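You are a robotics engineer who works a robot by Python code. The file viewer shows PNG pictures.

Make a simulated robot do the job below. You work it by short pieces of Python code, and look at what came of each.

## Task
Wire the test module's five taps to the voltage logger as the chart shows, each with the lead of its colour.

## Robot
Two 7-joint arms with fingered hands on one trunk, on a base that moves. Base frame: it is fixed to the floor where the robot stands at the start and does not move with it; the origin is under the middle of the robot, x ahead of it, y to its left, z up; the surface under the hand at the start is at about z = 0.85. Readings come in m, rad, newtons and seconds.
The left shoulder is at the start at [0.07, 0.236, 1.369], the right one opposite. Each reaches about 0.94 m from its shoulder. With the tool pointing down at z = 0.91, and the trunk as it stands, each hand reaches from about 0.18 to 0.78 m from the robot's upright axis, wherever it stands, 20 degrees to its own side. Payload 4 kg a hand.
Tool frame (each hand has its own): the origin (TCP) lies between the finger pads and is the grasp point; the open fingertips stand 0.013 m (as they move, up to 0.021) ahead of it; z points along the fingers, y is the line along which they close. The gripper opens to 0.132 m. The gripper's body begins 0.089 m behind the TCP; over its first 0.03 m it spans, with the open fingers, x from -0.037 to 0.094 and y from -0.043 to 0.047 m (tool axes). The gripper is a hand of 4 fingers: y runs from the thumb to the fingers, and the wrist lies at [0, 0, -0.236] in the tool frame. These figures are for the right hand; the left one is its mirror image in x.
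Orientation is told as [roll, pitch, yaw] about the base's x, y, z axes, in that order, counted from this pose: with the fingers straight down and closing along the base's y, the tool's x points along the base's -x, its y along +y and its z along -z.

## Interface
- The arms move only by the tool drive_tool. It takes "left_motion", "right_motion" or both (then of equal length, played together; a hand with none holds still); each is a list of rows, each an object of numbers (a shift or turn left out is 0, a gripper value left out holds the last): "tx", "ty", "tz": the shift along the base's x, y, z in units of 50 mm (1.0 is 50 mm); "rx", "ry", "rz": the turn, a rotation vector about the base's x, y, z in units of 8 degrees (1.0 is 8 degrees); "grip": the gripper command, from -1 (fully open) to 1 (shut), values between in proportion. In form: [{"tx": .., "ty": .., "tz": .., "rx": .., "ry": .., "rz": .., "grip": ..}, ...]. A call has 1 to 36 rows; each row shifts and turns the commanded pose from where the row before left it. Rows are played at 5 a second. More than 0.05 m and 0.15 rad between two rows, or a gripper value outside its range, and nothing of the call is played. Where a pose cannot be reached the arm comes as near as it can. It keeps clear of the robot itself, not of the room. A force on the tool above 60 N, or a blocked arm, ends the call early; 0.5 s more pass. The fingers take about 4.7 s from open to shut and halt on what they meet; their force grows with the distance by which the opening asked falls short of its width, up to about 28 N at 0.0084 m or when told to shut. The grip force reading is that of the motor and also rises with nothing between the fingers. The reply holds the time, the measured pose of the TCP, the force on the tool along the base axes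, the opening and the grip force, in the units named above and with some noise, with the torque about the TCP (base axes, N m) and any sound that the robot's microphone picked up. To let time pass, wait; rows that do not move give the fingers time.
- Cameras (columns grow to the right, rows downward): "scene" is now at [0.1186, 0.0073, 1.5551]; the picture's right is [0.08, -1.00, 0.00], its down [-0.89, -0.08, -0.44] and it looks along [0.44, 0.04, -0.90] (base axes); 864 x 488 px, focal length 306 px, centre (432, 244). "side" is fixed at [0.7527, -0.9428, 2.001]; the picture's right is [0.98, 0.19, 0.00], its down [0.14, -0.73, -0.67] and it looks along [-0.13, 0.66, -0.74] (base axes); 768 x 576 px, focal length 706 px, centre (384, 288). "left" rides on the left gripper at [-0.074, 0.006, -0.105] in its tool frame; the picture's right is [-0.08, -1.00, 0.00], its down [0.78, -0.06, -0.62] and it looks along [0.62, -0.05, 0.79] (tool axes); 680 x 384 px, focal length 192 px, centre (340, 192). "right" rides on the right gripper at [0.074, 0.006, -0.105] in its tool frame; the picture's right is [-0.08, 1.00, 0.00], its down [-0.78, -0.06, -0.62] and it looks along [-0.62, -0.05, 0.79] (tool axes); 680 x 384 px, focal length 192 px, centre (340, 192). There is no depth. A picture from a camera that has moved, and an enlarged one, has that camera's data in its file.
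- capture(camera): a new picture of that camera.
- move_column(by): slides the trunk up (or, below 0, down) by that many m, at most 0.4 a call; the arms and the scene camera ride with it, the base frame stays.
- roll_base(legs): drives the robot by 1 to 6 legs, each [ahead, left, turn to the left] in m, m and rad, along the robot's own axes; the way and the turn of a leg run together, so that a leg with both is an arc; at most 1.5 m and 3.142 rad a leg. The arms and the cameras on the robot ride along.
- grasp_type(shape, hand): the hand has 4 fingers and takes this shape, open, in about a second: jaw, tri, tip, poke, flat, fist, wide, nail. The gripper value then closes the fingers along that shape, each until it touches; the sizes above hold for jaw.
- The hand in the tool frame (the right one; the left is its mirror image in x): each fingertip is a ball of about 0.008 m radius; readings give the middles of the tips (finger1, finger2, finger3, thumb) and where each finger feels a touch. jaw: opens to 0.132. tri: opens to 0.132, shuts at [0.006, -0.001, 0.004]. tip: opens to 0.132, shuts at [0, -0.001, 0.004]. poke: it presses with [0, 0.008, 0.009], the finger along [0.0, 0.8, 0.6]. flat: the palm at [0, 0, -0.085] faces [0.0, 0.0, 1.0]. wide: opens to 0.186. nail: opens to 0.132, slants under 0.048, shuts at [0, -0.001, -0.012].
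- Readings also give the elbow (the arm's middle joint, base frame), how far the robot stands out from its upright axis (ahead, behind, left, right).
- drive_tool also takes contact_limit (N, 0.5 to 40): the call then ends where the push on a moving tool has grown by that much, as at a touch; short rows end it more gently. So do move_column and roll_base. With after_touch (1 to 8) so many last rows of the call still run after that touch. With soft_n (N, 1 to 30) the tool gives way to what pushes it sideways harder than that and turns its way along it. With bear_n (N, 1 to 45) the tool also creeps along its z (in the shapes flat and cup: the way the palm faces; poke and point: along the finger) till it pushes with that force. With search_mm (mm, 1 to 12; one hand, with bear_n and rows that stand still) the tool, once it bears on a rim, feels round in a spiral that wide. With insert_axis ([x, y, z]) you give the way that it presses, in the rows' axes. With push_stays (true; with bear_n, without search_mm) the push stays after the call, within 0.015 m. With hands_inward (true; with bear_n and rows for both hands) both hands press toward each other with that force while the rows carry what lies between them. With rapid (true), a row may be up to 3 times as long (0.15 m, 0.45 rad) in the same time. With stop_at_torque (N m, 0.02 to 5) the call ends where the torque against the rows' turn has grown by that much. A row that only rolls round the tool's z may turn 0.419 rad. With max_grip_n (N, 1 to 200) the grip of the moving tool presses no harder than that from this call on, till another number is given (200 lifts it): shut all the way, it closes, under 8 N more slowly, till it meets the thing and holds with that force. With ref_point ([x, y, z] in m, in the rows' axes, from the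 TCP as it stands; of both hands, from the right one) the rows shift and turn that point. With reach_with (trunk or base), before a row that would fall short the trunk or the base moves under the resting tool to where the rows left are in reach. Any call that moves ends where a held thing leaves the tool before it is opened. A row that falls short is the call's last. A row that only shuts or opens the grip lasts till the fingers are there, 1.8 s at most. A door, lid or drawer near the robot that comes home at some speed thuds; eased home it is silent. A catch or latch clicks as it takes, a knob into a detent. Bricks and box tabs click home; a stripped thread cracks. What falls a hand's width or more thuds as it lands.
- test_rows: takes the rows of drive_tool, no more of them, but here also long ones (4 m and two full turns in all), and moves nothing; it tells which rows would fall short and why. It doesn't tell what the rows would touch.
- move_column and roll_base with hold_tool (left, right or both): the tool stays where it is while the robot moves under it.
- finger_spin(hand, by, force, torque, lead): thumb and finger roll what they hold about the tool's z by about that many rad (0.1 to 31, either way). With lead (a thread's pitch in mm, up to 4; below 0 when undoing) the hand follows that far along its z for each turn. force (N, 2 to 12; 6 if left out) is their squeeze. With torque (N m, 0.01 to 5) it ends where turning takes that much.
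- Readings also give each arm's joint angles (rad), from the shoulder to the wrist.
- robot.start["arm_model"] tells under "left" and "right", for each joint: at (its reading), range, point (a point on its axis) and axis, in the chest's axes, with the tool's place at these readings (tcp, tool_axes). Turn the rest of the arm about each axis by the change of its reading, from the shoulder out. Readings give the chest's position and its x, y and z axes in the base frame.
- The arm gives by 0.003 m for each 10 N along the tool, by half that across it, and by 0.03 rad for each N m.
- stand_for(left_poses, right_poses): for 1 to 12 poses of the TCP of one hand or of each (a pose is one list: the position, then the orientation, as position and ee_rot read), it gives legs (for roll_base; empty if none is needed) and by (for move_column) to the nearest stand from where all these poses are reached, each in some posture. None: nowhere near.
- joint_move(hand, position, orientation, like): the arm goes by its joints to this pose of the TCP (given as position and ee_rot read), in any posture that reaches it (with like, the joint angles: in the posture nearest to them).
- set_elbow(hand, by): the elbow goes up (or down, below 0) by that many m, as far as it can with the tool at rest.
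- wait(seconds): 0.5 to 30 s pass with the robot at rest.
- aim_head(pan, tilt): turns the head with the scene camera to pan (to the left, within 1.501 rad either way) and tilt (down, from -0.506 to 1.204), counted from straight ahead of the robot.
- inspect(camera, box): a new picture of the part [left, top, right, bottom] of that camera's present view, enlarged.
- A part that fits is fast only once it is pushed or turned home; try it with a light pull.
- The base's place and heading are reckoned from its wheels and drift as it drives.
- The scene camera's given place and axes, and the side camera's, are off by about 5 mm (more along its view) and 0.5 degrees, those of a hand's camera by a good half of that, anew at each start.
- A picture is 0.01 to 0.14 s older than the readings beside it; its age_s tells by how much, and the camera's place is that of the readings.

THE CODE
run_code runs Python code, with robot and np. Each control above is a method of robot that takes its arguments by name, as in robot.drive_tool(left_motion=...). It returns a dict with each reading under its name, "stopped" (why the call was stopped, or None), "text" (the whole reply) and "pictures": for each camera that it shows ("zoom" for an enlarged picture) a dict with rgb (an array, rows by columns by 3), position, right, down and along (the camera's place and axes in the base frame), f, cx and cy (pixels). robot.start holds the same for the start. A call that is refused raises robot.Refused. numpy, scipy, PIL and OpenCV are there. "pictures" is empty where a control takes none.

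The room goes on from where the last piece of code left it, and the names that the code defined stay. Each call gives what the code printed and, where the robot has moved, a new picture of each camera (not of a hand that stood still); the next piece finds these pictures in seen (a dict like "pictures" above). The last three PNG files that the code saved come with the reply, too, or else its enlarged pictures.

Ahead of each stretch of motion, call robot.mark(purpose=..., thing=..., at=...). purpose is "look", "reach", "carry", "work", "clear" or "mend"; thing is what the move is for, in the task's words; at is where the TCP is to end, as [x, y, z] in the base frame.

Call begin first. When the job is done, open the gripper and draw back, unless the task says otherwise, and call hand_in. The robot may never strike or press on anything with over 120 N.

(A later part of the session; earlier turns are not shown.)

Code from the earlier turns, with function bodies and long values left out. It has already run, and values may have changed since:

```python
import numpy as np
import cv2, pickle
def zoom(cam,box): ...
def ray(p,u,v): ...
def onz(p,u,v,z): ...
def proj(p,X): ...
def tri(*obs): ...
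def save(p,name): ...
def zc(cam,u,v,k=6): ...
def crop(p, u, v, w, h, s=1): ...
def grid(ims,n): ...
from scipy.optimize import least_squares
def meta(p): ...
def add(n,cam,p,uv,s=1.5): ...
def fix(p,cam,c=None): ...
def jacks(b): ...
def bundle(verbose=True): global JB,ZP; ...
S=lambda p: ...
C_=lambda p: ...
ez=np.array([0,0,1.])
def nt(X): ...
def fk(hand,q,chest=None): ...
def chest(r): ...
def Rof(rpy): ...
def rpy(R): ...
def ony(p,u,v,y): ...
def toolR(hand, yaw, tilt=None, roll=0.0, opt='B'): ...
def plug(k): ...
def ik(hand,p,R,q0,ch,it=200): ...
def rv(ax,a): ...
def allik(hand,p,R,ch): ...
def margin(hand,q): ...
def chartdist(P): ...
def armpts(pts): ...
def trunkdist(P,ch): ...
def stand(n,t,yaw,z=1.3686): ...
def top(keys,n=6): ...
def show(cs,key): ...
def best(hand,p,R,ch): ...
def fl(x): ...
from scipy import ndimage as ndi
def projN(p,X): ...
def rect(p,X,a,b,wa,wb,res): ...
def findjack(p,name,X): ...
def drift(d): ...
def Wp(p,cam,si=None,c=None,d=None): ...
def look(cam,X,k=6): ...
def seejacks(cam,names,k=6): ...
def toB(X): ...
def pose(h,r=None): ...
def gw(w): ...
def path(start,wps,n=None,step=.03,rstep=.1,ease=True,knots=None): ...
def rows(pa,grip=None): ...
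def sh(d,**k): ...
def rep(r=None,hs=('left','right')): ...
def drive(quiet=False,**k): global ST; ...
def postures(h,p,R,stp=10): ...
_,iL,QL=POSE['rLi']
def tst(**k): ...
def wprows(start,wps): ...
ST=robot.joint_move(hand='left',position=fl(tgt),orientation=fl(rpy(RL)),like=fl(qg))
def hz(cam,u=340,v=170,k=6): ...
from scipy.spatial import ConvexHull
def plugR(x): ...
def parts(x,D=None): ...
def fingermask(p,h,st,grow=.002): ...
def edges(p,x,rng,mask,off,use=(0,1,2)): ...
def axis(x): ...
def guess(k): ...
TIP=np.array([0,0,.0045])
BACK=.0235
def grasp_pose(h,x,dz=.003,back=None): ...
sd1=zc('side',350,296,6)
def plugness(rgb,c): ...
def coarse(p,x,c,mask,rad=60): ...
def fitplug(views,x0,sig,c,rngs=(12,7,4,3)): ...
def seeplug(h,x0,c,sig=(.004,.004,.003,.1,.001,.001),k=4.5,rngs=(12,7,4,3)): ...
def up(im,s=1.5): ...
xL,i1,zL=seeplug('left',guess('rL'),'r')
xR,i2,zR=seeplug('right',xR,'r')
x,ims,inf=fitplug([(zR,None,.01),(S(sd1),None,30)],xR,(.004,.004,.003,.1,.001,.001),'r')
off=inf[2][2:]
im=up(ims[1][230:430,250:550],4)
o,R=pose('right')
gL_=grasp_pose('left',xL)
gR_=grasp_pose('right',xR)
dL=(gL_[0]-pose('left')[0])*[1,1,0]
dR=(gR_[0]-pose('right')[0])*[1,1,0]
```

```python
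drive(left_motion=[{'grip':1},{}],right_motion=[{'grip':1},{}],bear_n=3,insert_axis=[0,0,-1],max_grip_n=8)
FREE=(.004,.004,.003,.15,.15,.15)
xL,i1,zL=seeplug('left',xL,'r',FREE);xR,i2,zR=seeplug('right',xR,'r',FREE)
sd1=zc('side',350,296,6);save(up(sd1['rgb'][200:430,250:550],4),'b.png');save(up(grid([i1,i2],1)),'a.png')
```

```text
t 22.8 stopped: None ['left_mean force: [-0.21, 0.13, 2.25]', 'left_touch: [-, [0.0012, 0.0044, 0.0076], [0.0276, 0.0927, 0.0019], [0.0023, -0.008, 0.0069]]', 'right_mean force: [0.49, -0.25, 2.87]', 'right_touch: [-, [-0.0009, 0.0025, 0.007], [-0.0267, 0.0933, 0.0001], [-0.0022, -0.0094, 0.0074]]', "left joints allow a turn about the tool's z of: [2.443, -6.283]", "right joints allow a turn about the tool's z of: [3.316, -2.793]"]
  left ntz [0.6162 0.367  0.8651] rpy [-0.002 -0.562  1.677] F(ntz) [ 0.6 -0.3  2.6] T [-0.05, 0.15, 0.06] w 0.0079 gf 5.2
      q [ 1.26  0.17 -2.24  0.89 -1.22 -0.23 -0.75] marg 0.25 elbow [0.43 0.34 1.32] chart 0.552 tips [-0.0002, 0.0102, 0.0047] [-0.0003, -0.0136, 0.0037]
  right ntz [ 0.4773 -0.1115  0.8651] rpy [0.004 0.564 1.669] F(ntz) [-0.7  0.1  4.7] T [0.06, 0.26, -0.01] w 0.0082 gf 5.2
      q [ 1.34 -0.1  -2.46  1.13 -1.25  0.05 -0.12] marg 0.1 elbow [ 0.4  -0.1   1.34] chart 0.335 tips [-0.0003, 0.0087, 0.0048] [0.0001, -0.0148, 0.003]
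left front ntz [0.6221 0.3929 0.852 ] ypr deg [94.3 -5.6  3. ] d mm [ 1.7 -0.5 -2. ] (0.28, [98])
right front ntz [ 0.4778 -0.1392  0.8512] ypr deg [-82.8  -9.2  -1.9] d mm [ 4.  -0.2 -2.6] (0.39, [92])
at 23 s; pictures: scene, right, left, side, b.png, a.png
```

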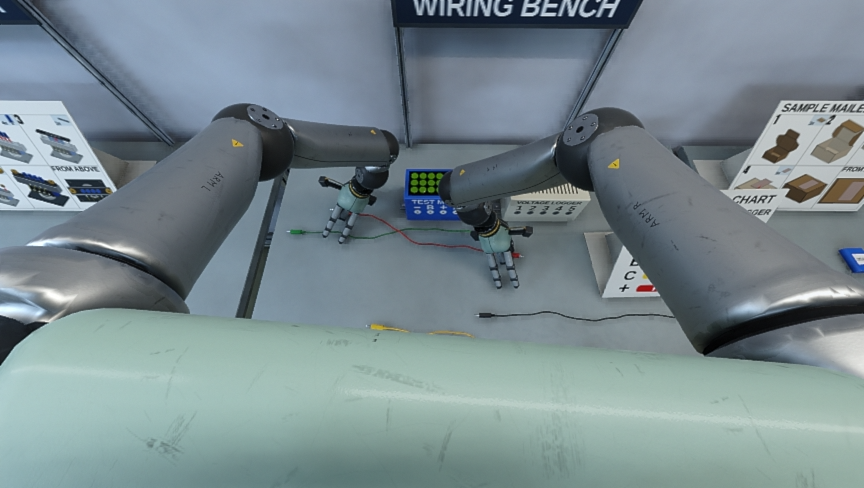

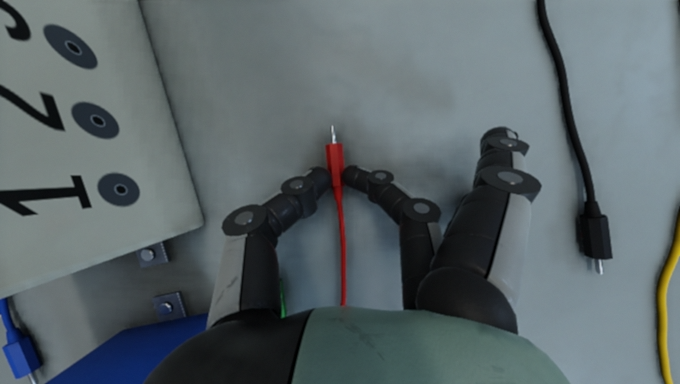

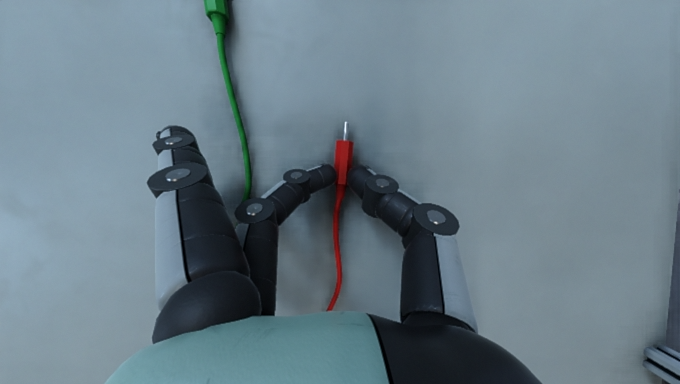

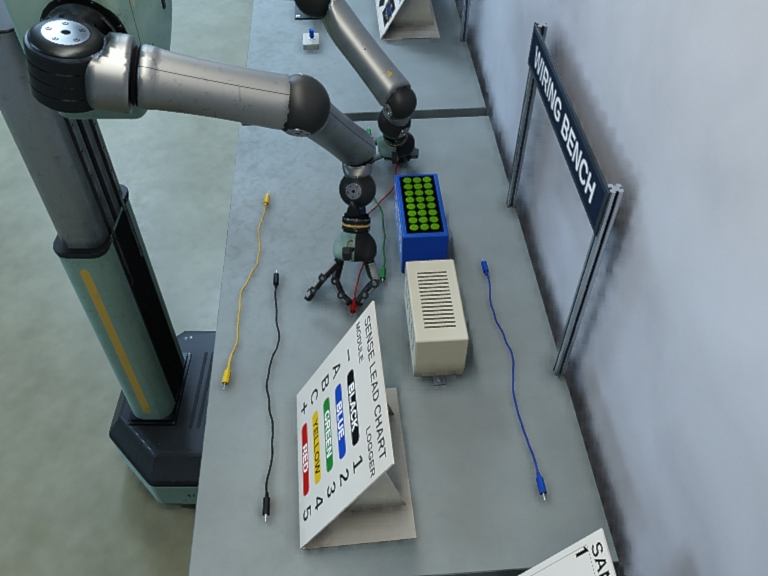

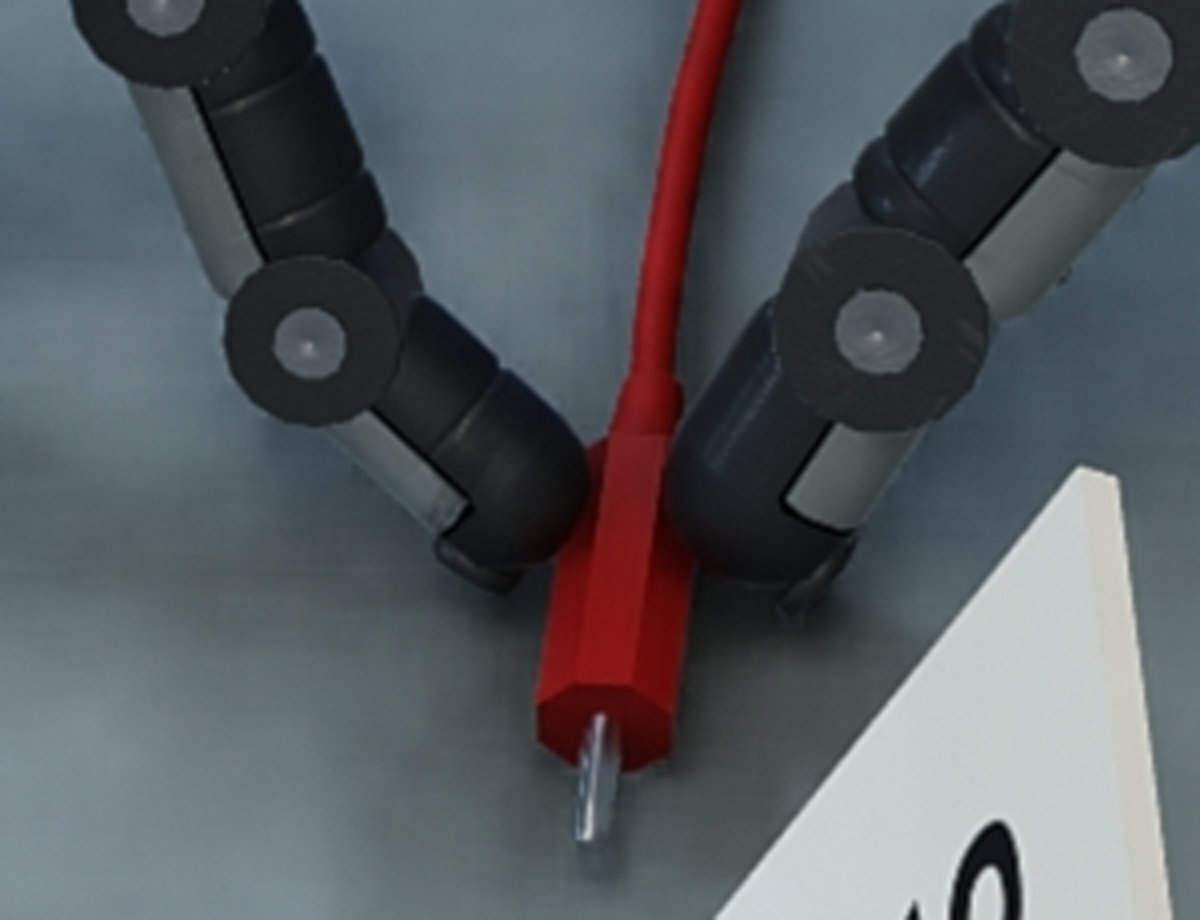

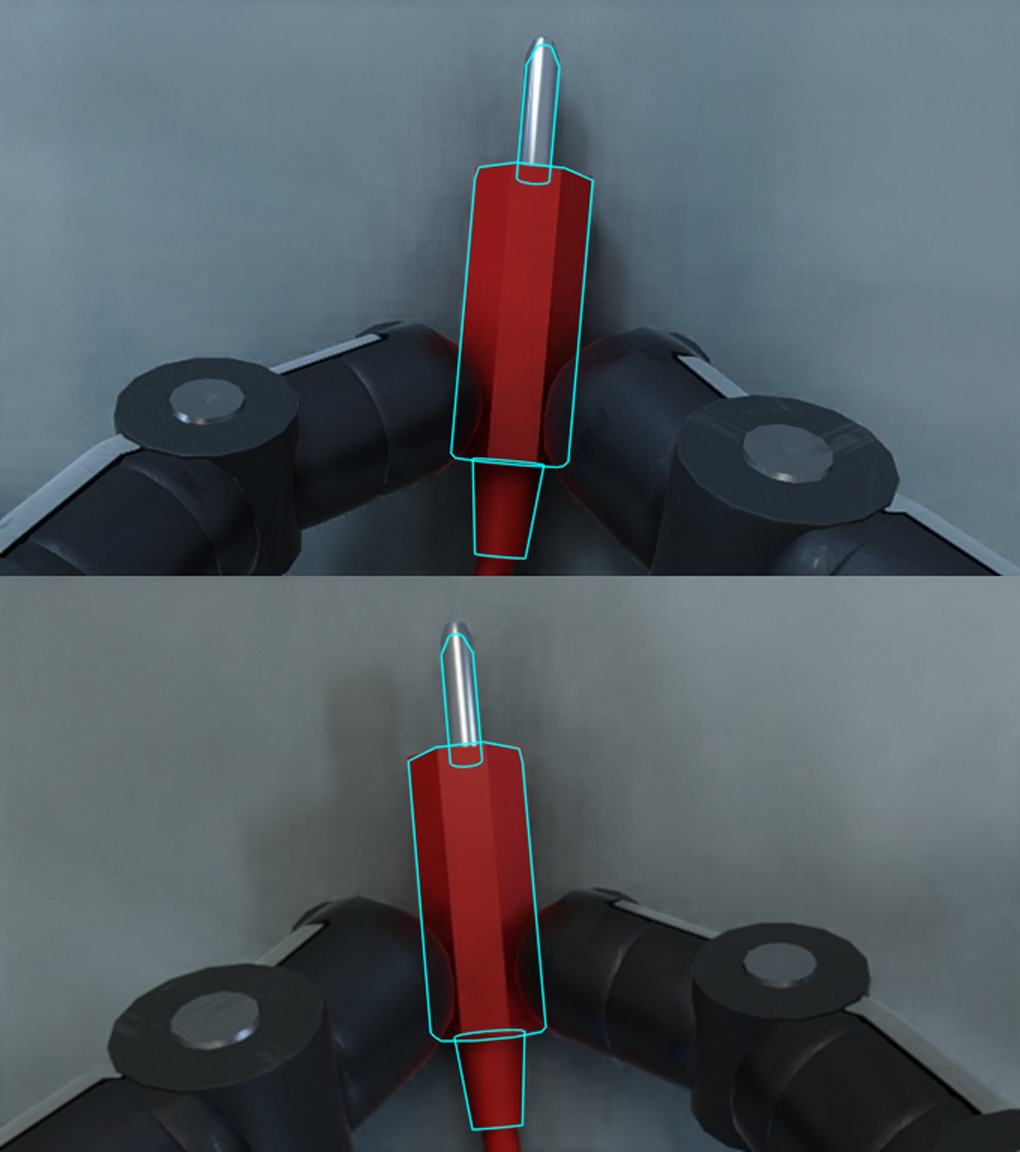

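```python
print(ST['left_fingertips'],ST['right_fingertips'])
robot.mark(purpose='carry',thing='red lead',at=fl(toB(iL)))
drive(left_motion=[sh(ez*.004),sh(ez*.008)],right_motion=[sh(ez*.004),sh(ez*.008)])
print(ST['left_fingertips'],ST['right_fingertips'])
xL[4:]=0;xR[4:]=0;xL[2]=xR[2]=.865
xL,i1,zL=seeplug('left',xL,'r',FREE);xR,i2,zR=seeplug('right',xR,'r',FREE)
sd1=zc('side',350,296,6);save(up(sd1['rgb'][170:400,250:550],4),'b.png');save(up(grid([i1,i2],1)),'a.png')
```

```text
[[-0.0222, 0.0919, -0.0032], [-0.0002, 0.0102, 0.0047], [0.0229, 0.0929, -0.0042], [-0.0003, -0.0136, 0.0037]] [[0.0229, 0.0911, -0.0025], [-0.0003, 0.0087, 0.0048], [-0.0227, 0.0928, -0.0038], [0.0001, -0.0148, 0.003]]
t 23.7 stopped: stopped in row 2 (left hand): the held thing left the tool; the commanded pose is now the measured one ["left joints allow a turn about the tool's z of: [2.443, -6.283]", "right joints allow a turn about the tool's z of: [3.142, -2.967]", 'stopped in row 2 (left hand): the held thing left the tool; the commanded pose is now the measured one']
  left ntz [0.6177 0.3664 0.8775] rpy [-0.004 -0.562  1.677] F(ntz) [-0.1  0.1 -0.5] T [0.03, -0.01, 0.0] w 0.0047 gf 0.0
      q [ 1.29  0.19 -2.22  0.94 -1.24 -0.24 -0.73] marg 0.23 elbow [0.44 0.35 1.33] chart 0.552 tips [0.0003, 0.0049, 0.0037] [-0.0002, -0.0107, 0.0014]
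  right ntz [ 0.4783 -0.1149  0.8769] rpy [-0.002  0.564  1.667] F(ntz) [-0.   0.2  0.1] T [0.01, -0.01, -0.01] w 0.0044 gf 0.1
      q [ 1.37 -0.09 -2.45  1.18 -1.26  0.04 -0.1 ] marg 0.12 elbow [ 0.41 -0.11  1.35] chart 0.335 tips [-0.0001, 0.0055, 0.0042] [0.0003, -0.012, 0.0029]
[[-0.0228, 0.095, -0.0048], [0.0003, 0.0049, 0.0037], [0.0229, 0.0929, -0.0042], [-0.0002, -0.0107, 0.0014]] [[0.0228, 0.0939, -0.0051], [-0.0001, 0.0055, 0.0042], [-0.023, 0.0961, -0.0061], [0.0003, -0.012, 0.0029]]
left front ntz [0.6245 0.3917 0.8521] ypr deg [93.2 -5.6 -9.6] d mm [  2.4  -1.2 -12.9] (0.32, [77])
right front ntz [ 0.479  -0.1395  0.8524] ypr deg [-80.8  -6.3   7.1] d mm [  1.2  -0.2 -12.6] (0.28, [78])
at 24 s; pictures: scene, right, left, side, b.png, a.png
```

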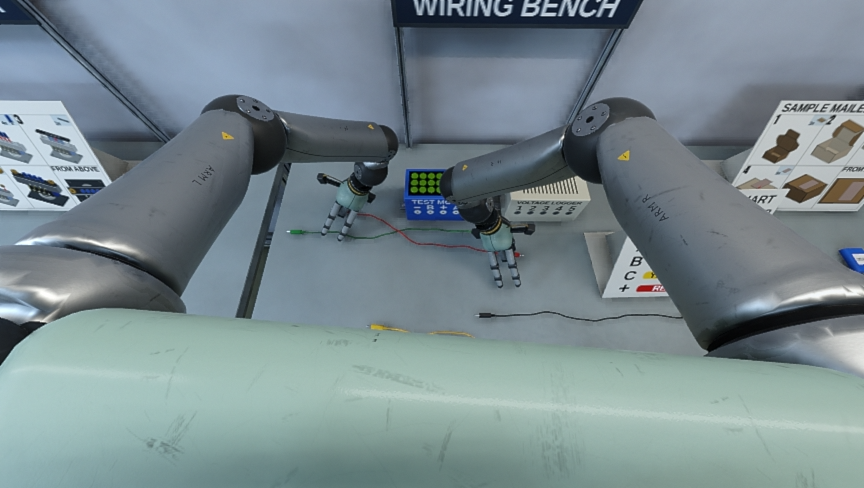

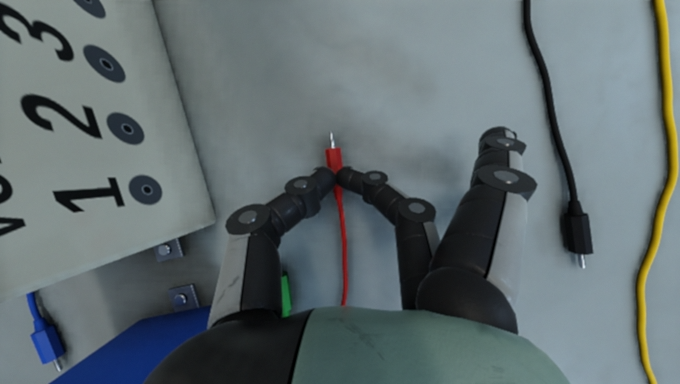

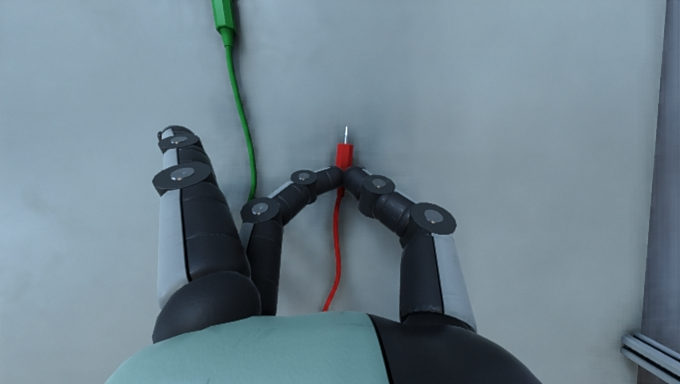

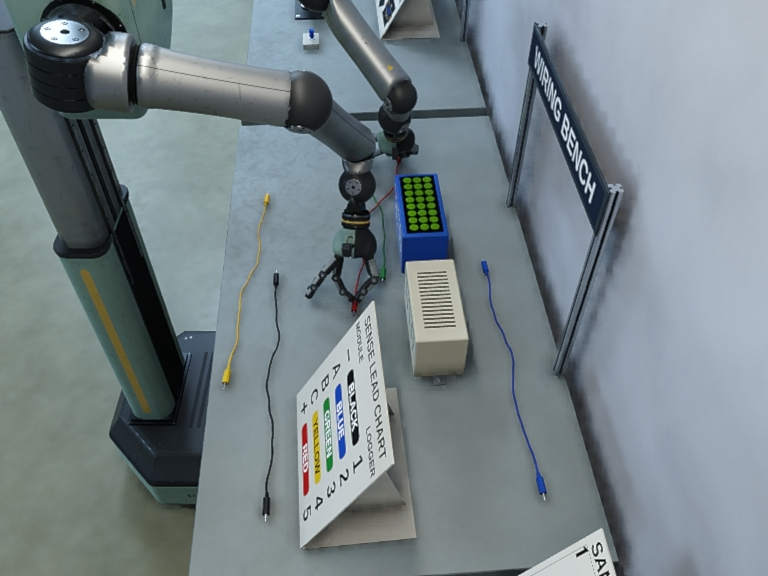

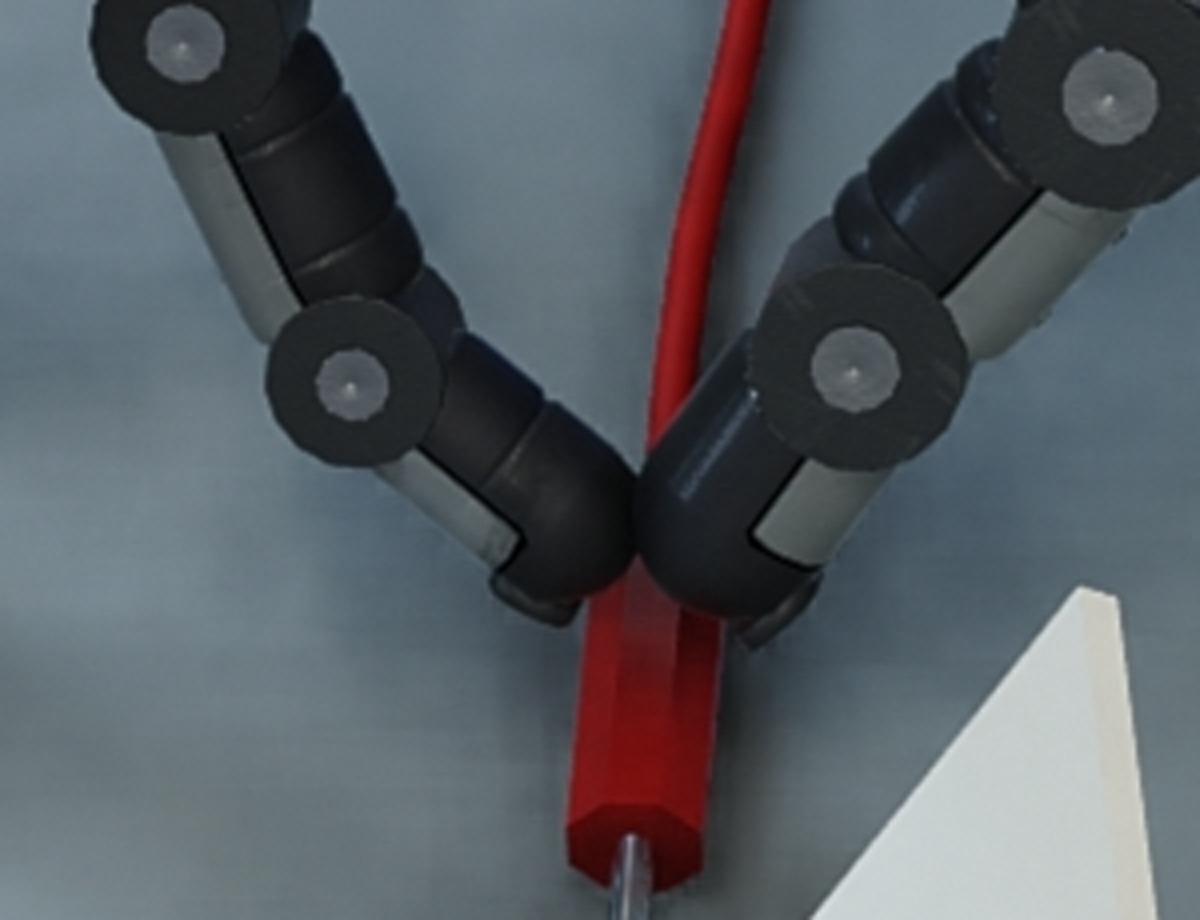

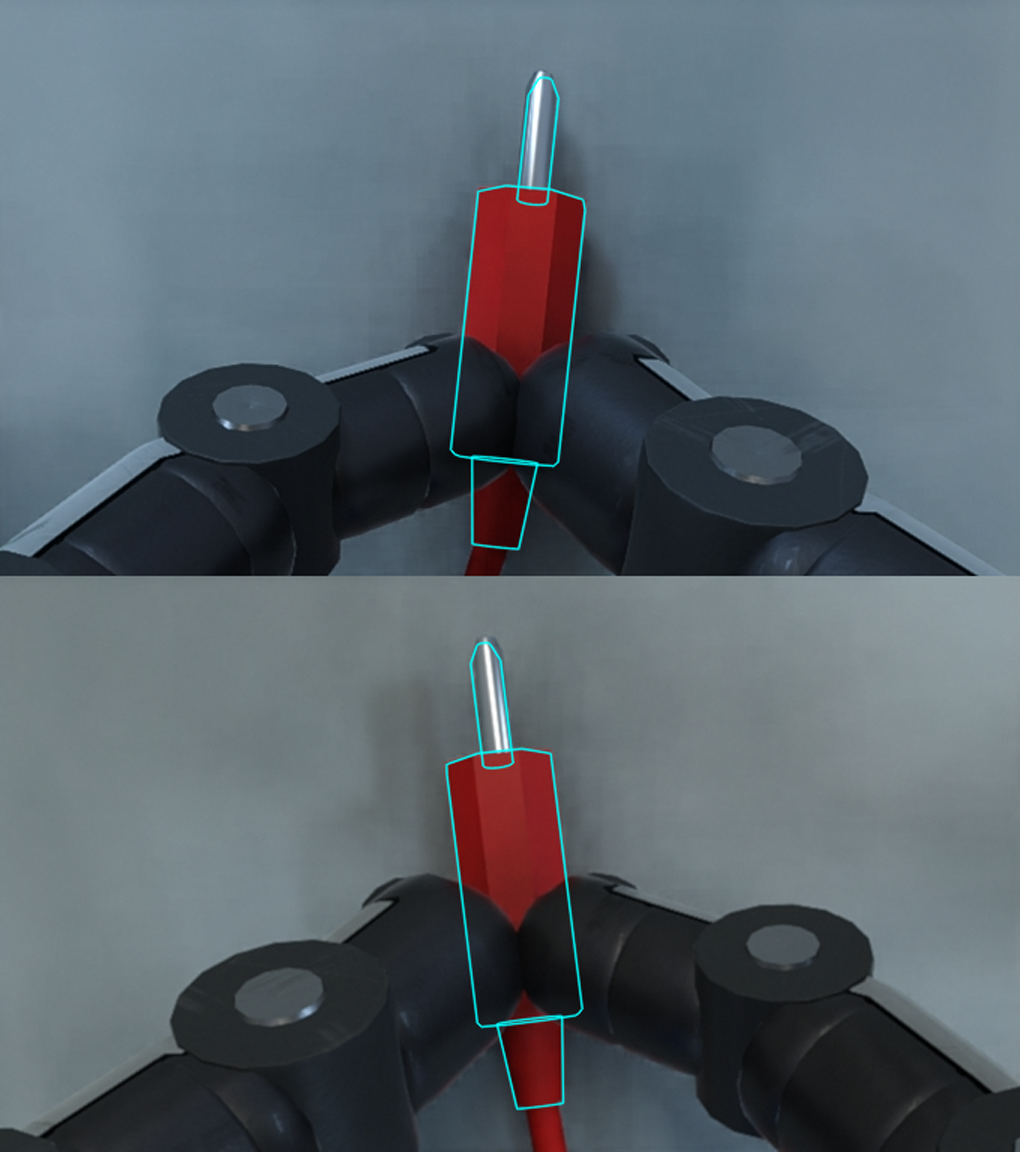

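```python
FLAT=(.004,.004,.0008,.15,.001,.001)
for x in(xL,xR): x[4:]=0;x[2]=.854
xL,i1,zL=seeplug('left',xL,'r',FLAT);xR,i2,zR=seeplug('right',xR,'r',FLAT)
robot.mark(purpose='mend',thing='red lead, both plugs',at=fl(xR[:3]-axis(xR)*.025))
ST=robot.grasp_type(shape='nail',hand='right');ST=robot.grasp_type(shape='nail',hand='left')
TILT=np.radians(5);PSI=np.radians(5);BACK=.0245;TIP=np.array([0,-.001,-.007])
def grasp_pose(h,x,dz=.004,back=None,opt='B'):
    s=(1 if h=='left' else -1)*(1 if opt=='B' else -1)
    R=toolR(h,x[3]+s*PSI,opt=opt);return x[:3]-axis(x)*(back or BACK)+ez*dz-R@TIP,R
gL_=grasp_pose('left',xL);gR_=grasp_pose('right',xR);print(nt(gL_[0]),nt(gR_[0]))
drive(left_motion=rows(path(pose('left'),[(gL_[0]+ez*.022,gL_[1])],n=20),gw(.023)),right_motion=rows(path(pose('right'),[(gR_[0]+ez*.022,gR_[1])],n=20),gw(.023)),max_grip_n=10)
print(ST['left_fingertips'],ST['right_fingertips'])
xL,i1,zL=seeplug('left',xL,'r',FLAT);xR,i2,zR=seeplug('right',xR,'r',FLAT)
sd1=zc('side',350,280,6);save(up(sd1),'b.png');save(up(grid([i1,i2],1)),'a.png')
fR=hz('right',400,205,1.8);save(up(fR,2),'c.png')
```

```text
left front ntz [0.6242 0.3919 0.8539] ypr deg [93.8 -0.   0. ] d mm [-0.2  0.2 -0.1] (0.34, [80])
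right front ntz [ 0.4786 -0.1398  0.8537] ypr deg [-81.6  -0.    0. ] d mm [-0.3 -0.3 -0.3] (0.3, [79])
[0.6184 0.3686 0.8509] [ 0.4805 -0.1159  0.8508]
t 30.0 stopped: None ["left joints allow a turn about the tool's z of: [2.269, -6.283]", "right joints allow a turn about the tool's z of: [3.665, -2.793]"]
  left ntz [0.6179 0.3698 0.8727] rpy [-0.004 -0.085  1.727] F(ntz) [-0.2  0.6  0. ] T [-0.01, 0.0, 0.0] w 0.0235 gf 0.1
      q [ 1.33  0.53 -2.08  1.13 -0.96 -0.01 -0.93] marg 0.49 elbow [0.42 0.46 1.36] chart 0.687 tips [0.0001, 0.019, -0.0111] [0.0009, -0.0208, -0.0122]
  right ntz [ 0.4814 -0.116   0.8729] rpy [0.001 0.084 1.631] F(ntz) [-0.6  0.1  0.4] T [-0.04, -0.01, -0.03] w 0.0229 gf 0.1
      q [ 1.37  0.44 -2.15  1.53 -0.98 -0.19 -0.33] marg 0.41 elbow [ 0.38 -0.28  1.36] chart 0.228 tips [0.0005, 0.0196, -0.0115] [-0.0002, -0.0213, -0.0119]
[[-0.0227, 0.1005, -0.0092], [0.0001, 0.019, -0.0111], [0.023, 0.1004, -0.0093], [0.0009, -0.0208, -0.0122]] [[0.0235, 0.1026, -0.0115], [0.0005, 0.0196, -0.0115], [-0.0237, 0.1013, -0.012], [-0.0002, -0.0213, -0.0119]]
left front ntz [0.6239 0.3925 0.8521] ypr deg [93.7 -0.  -0. ] d mm [-0.4  0.7 -1.7] (0.43, [131])
right front ntz [ 0.4793 -0.1387  0.8528] ypr deg [-81.4  -0.    0. ] d mm [ 0.6  1.1 -1. ] (0.27, [128])
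at 30 s; pictures: scene, right, left, side, b.png, a.png, c.png
```

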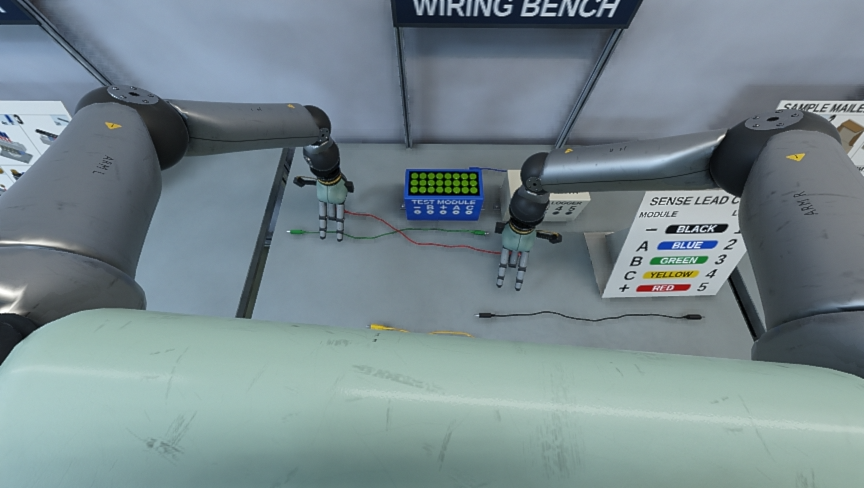

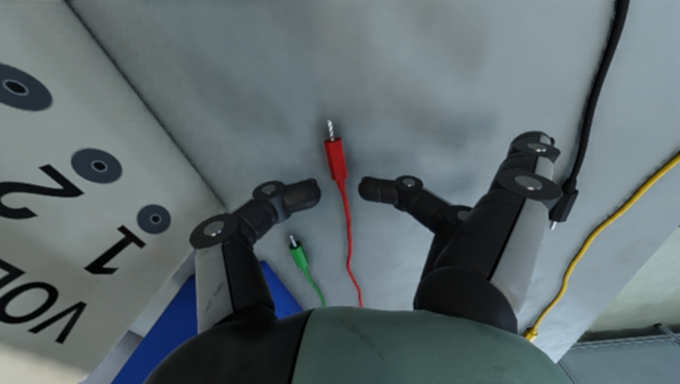

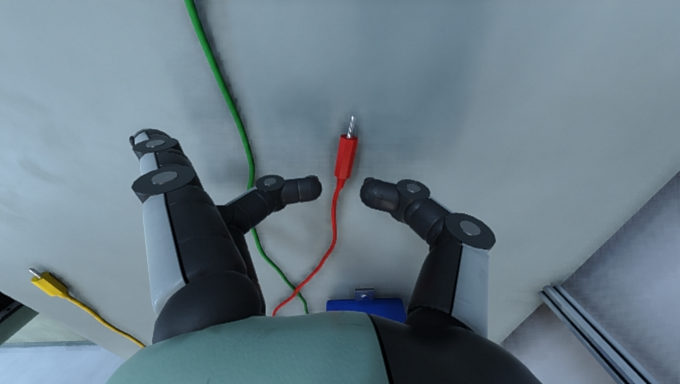

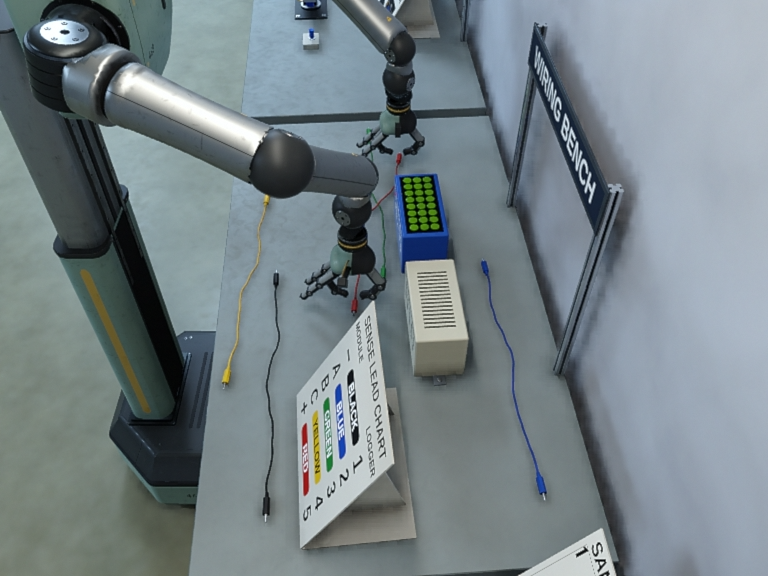

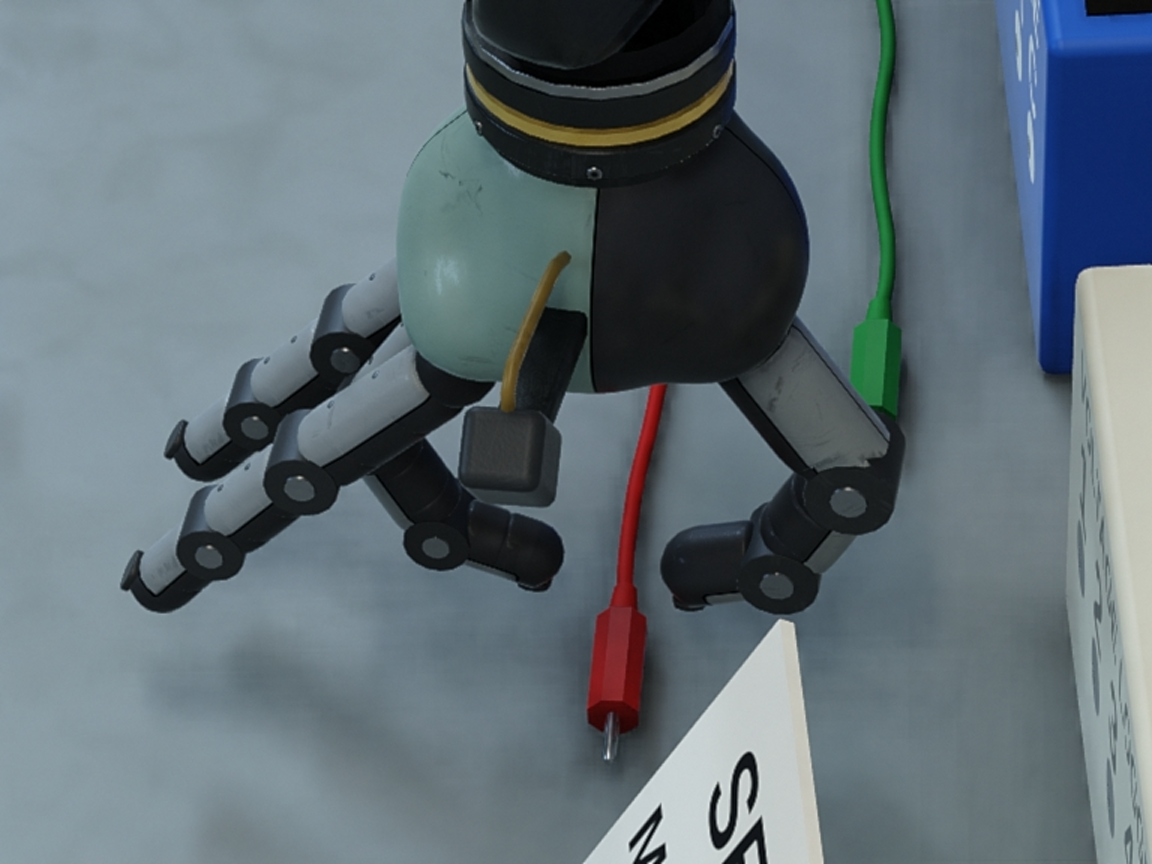

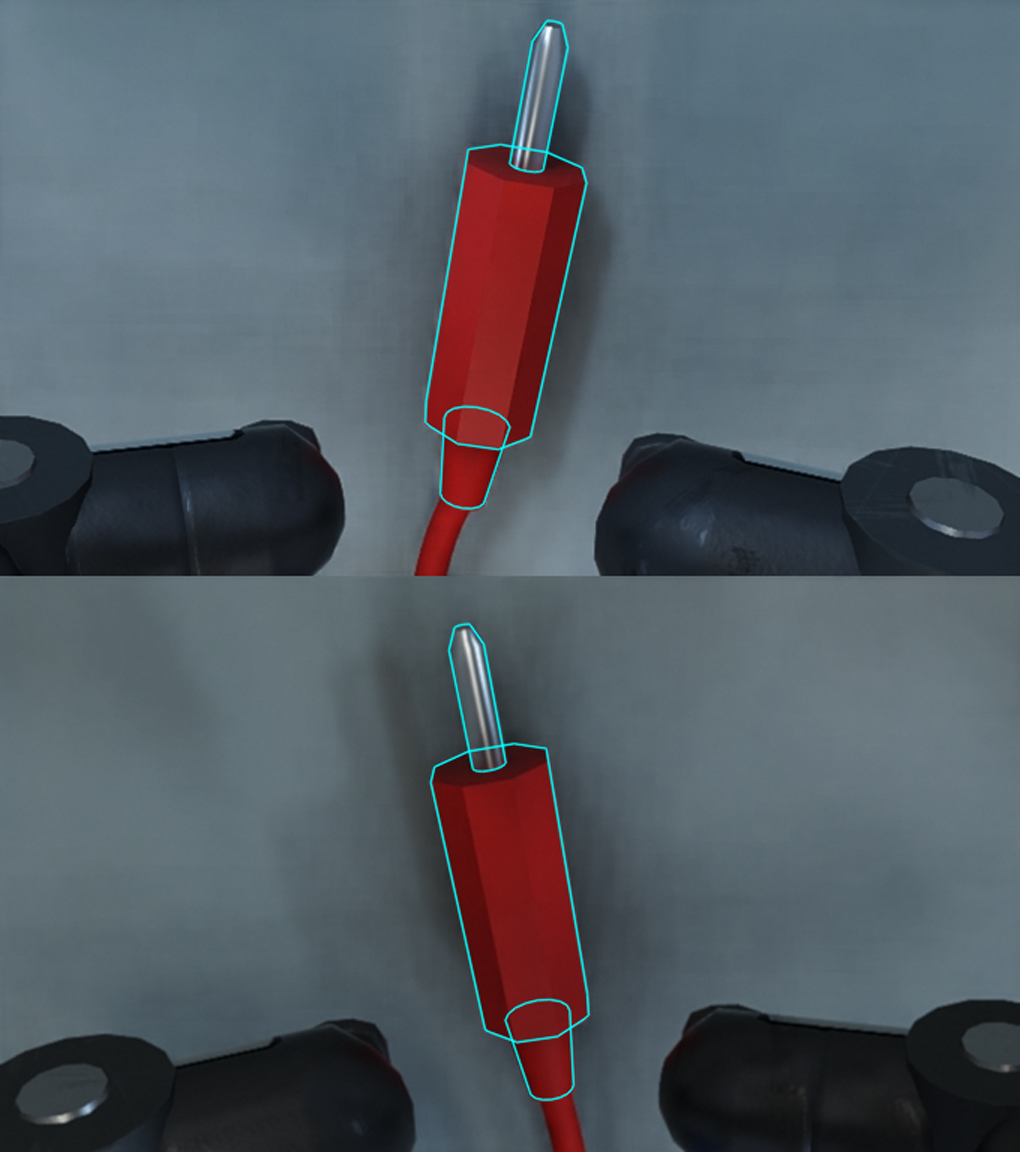

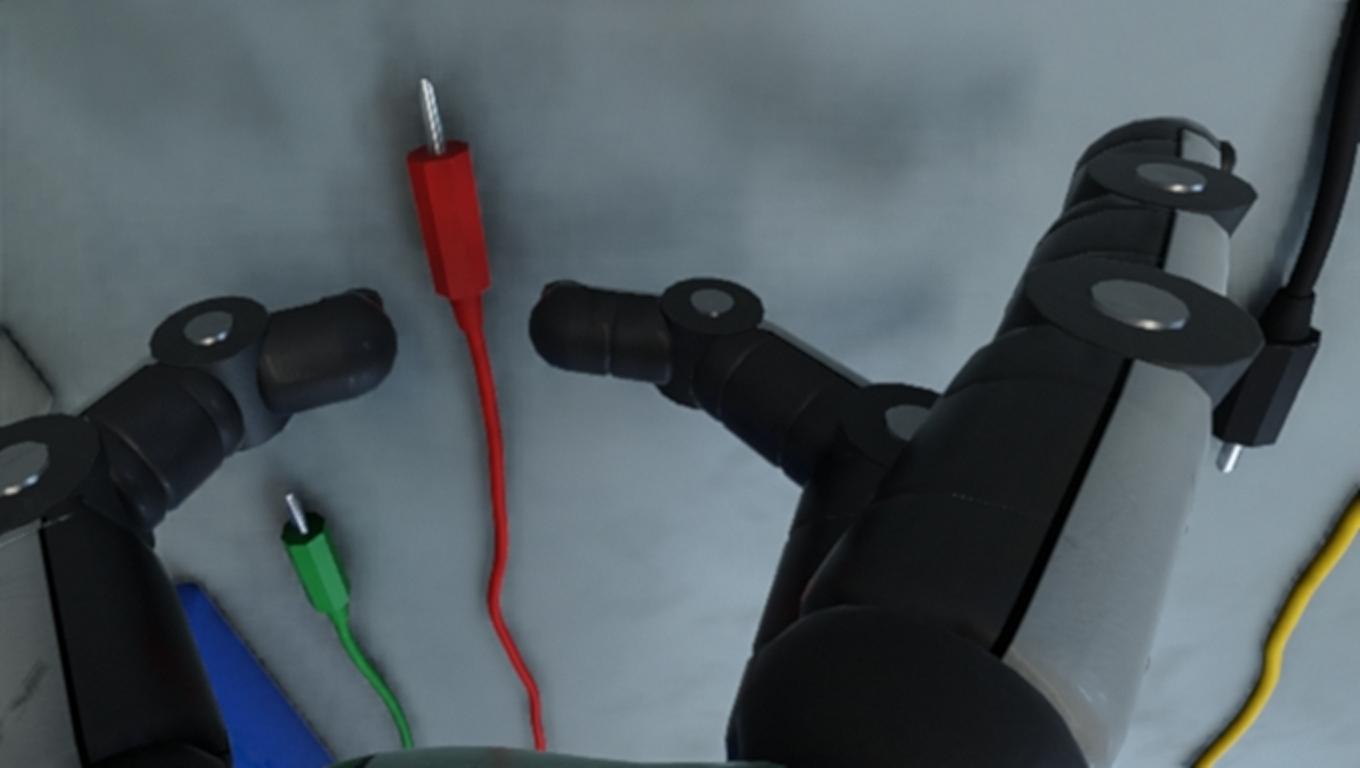

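```python
TILT=np.radians(4);PSI=np.radians(5);BACK=.0245;TIP=np.array([0,-.0015,-.0118]);PROLL=np.radians(2)
def grasp_pose(h,x,dz=.005,back=None,opt='B'):
    s=(1 if h=='left' else -1)*(1 if opt=='B' else -1)
    R=toolR(h,x[3]+s*PSI,roll=-s*PROLL,opt=opt);p=x[:3]-axis(x)*(back or BACK);p[2]=.854+dz
    return p-R@TIP,R
gL_=grasp_pose('left',xL);gR_=grasp_pose('right',xR);print(nt(gL_[0]),nt(gR_[0]))
JR0=seejacks('right','123',4)
robot.mark(purpose='reach',thing='red lead, both plugs',at=fl(gR_[0]))
drive(left_motion=rows(path(pose('left'),[(gL_[0]+ez*.003,gL_[1])],n=4)),right_motion=rows(path(pose('right'),[(gR_[0]+ez*.0025,gR_[1])],n=4)))
drive(left_motion=[{}]*4,right_motion=[{}]*4,bear_n=4,insert_axis=[0,0,-1])
print(ST['left_fingertips'],ST['right_fingertips'])
xL,i1,zL=seeplug('left',xL,'r',FLAT,4);xR,i2,zR=seeplug('right',xR,'r',FLAT,4)
def inhand(h,x):
    o,R=pose(h);c=o+R@TIP;a=axis(x);d=c-x[:3];Rp=plugR(x)
    print(h,'pinch centre in plug frame (along,left,up) mm',np.round(Rp.T@d*1000,1),'axis in tool',R.T@a,'pin tip in tool',R.T@(x[:3]+a*.014-o))
inhand('left',xL);inhand('right',xR)
sd1=zc('side',350,296,6);save(up(sd1['rgb'][170:400,150:600],3),'b.png');save(up(grid([i1,i2],1)),'a.png');save(grid([j[4] for j in JR0],3),'c.png')
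```

```text
[0.6171 0.3696 0.8473] [ 0.4801 -0.1148  0.8473]
right 1 [18.5 18.4  1.8 -0.2]
right 2 [18.4 18.4  1.  -0.4]
right 3 [35.1 36.4 -4.3  8.9]
t 31.3 stopped: None ["left joints allow a turn about the tool's z of: [2.269, -6.283]", "right joints allow a turn about the tool's z of: [3.84, -2.793]"]
  left ntz [0.6179 0.3698 0.8516] rpy [ 0.033 -0.073  1.722] F(ntz) [-0.2 -0.8  0.3] T [0.01, -0.02, 0.01] w 0.0235 gf 0.1
      q [ 1.28  0.47 -2.09  1.   -0.95  0.06 -0.98] marg 0.48 elbow [0.42 0.44 1.34] chart 0.683 tips [0.0001, 0.019, -0.0111] [0.0009, -0.0208, -0.0122]
  right ntz [ 0.4796 -0.1142  0.8497] rpy [0.03  0.069 1.633] F(ntz) [0.3 0.  0.3] T [0.0, -0.01, -0.01] w 0.0229 gf 0.1
      q [ 1.32  0.42 -2.15  1.45 -0.94 -0.15 -0.38] marg 0.41 elbow [ 0.38 -0.28  1.35] chart 0.216 tips [0.0005, 0.0196, -0.0115] [-0.0002, -0.0213, -0.0119]
t 32.3 stopped: None ['left_mean force: [0.45, -0.12, 1.29]', 'left_touch: [-, -, -, [0.0018, -0.0206, -0.0041]]', 'right_mean force: [0.26, -0.02, 1.11]', 'right_touch: [-, -, -, [-0.0017, -0.0187, -0.0029]]', "left joints allow a turn about the tool's z of: [2.269, -6.283]", "right joints allow a turn about the tool's z of: [3.84, -2.793]"]
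  left ntz [0.6172 0.3695 0.8469] rpy [ 0.032 -0.075  1.724] F(ntz) [-0.2 -0.4  4. ] T [0.0, -0.07, 0.03] w 0.0235 gf 0.1
      q [ 1.27  0.46 -2.09  0.98 -0.94  0.06 -0.98] marg 0.47 elbow [0.42 0.44 1.34] chart 0.684 tips [0.0001, 0.019, -0.0111] [0.0008, -0.0216, -0.0127]
  right ntz [ 0.4794 -0.1144  0.8482] rpy [0.027 0.071 1.632] F(ntz) [ 0.9 -1.1  2.5] T [0.02, -0.06, 0.0] w 0.0233 gf 0.1
      q [ 1.31  0.41 -2.16  1.44 -0.93 -0.16 -0.39] marg 0.41 elbow [ 0.38 -0.27  1.35] chart 0.215 tips [0.0005, 0.0196, -0.0115] [-0.0005, -0.0207, -0.0129]
[[-0.0227, 0.1005, -0.0092], [0.0001, 0.019, -0.0111], [0.023, 0.1004, -0.0093], [0.0008, -0.0216, -0.0127]] [[0.0235, 0.1026, -0.0115], [0.0005, 0.0196, -0.0115], [-0.0237, 0.1013, -0.012], [-0.0005, -0.0207, -0.0129]]
left front ntz [0.6241 0.3905 0.8529] ypr deg [93.7 -0.   0. ] d mm [ 0.2 -2.1  0.8] (0.29, [132])
right front ntz [ 0.4795 -0.1378  0.8524] ypr deg [-81.4  -0.    0. ] d mm [ 0.2  0.9 -0.4] (0.27, [131])
left pinch centre in plug frame (along,left,up) mm [-22.7   0.6   5.7] axis in tool [-0.9933 -0.0907  0.072 ] pin tip in tool [-0.036  -0.0056 -0.0035]
right pinch centre in plug frame (along,left,up) mm [-23.9  -0.9   7.5] axis in tool [ 0.9935 -0.0914  0.0683] pin tip in tool [ 0.037  -0.0061 -0.0018]
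at 32 s; pictures: scene, right, left, side, b.png, a.png, c.png
```

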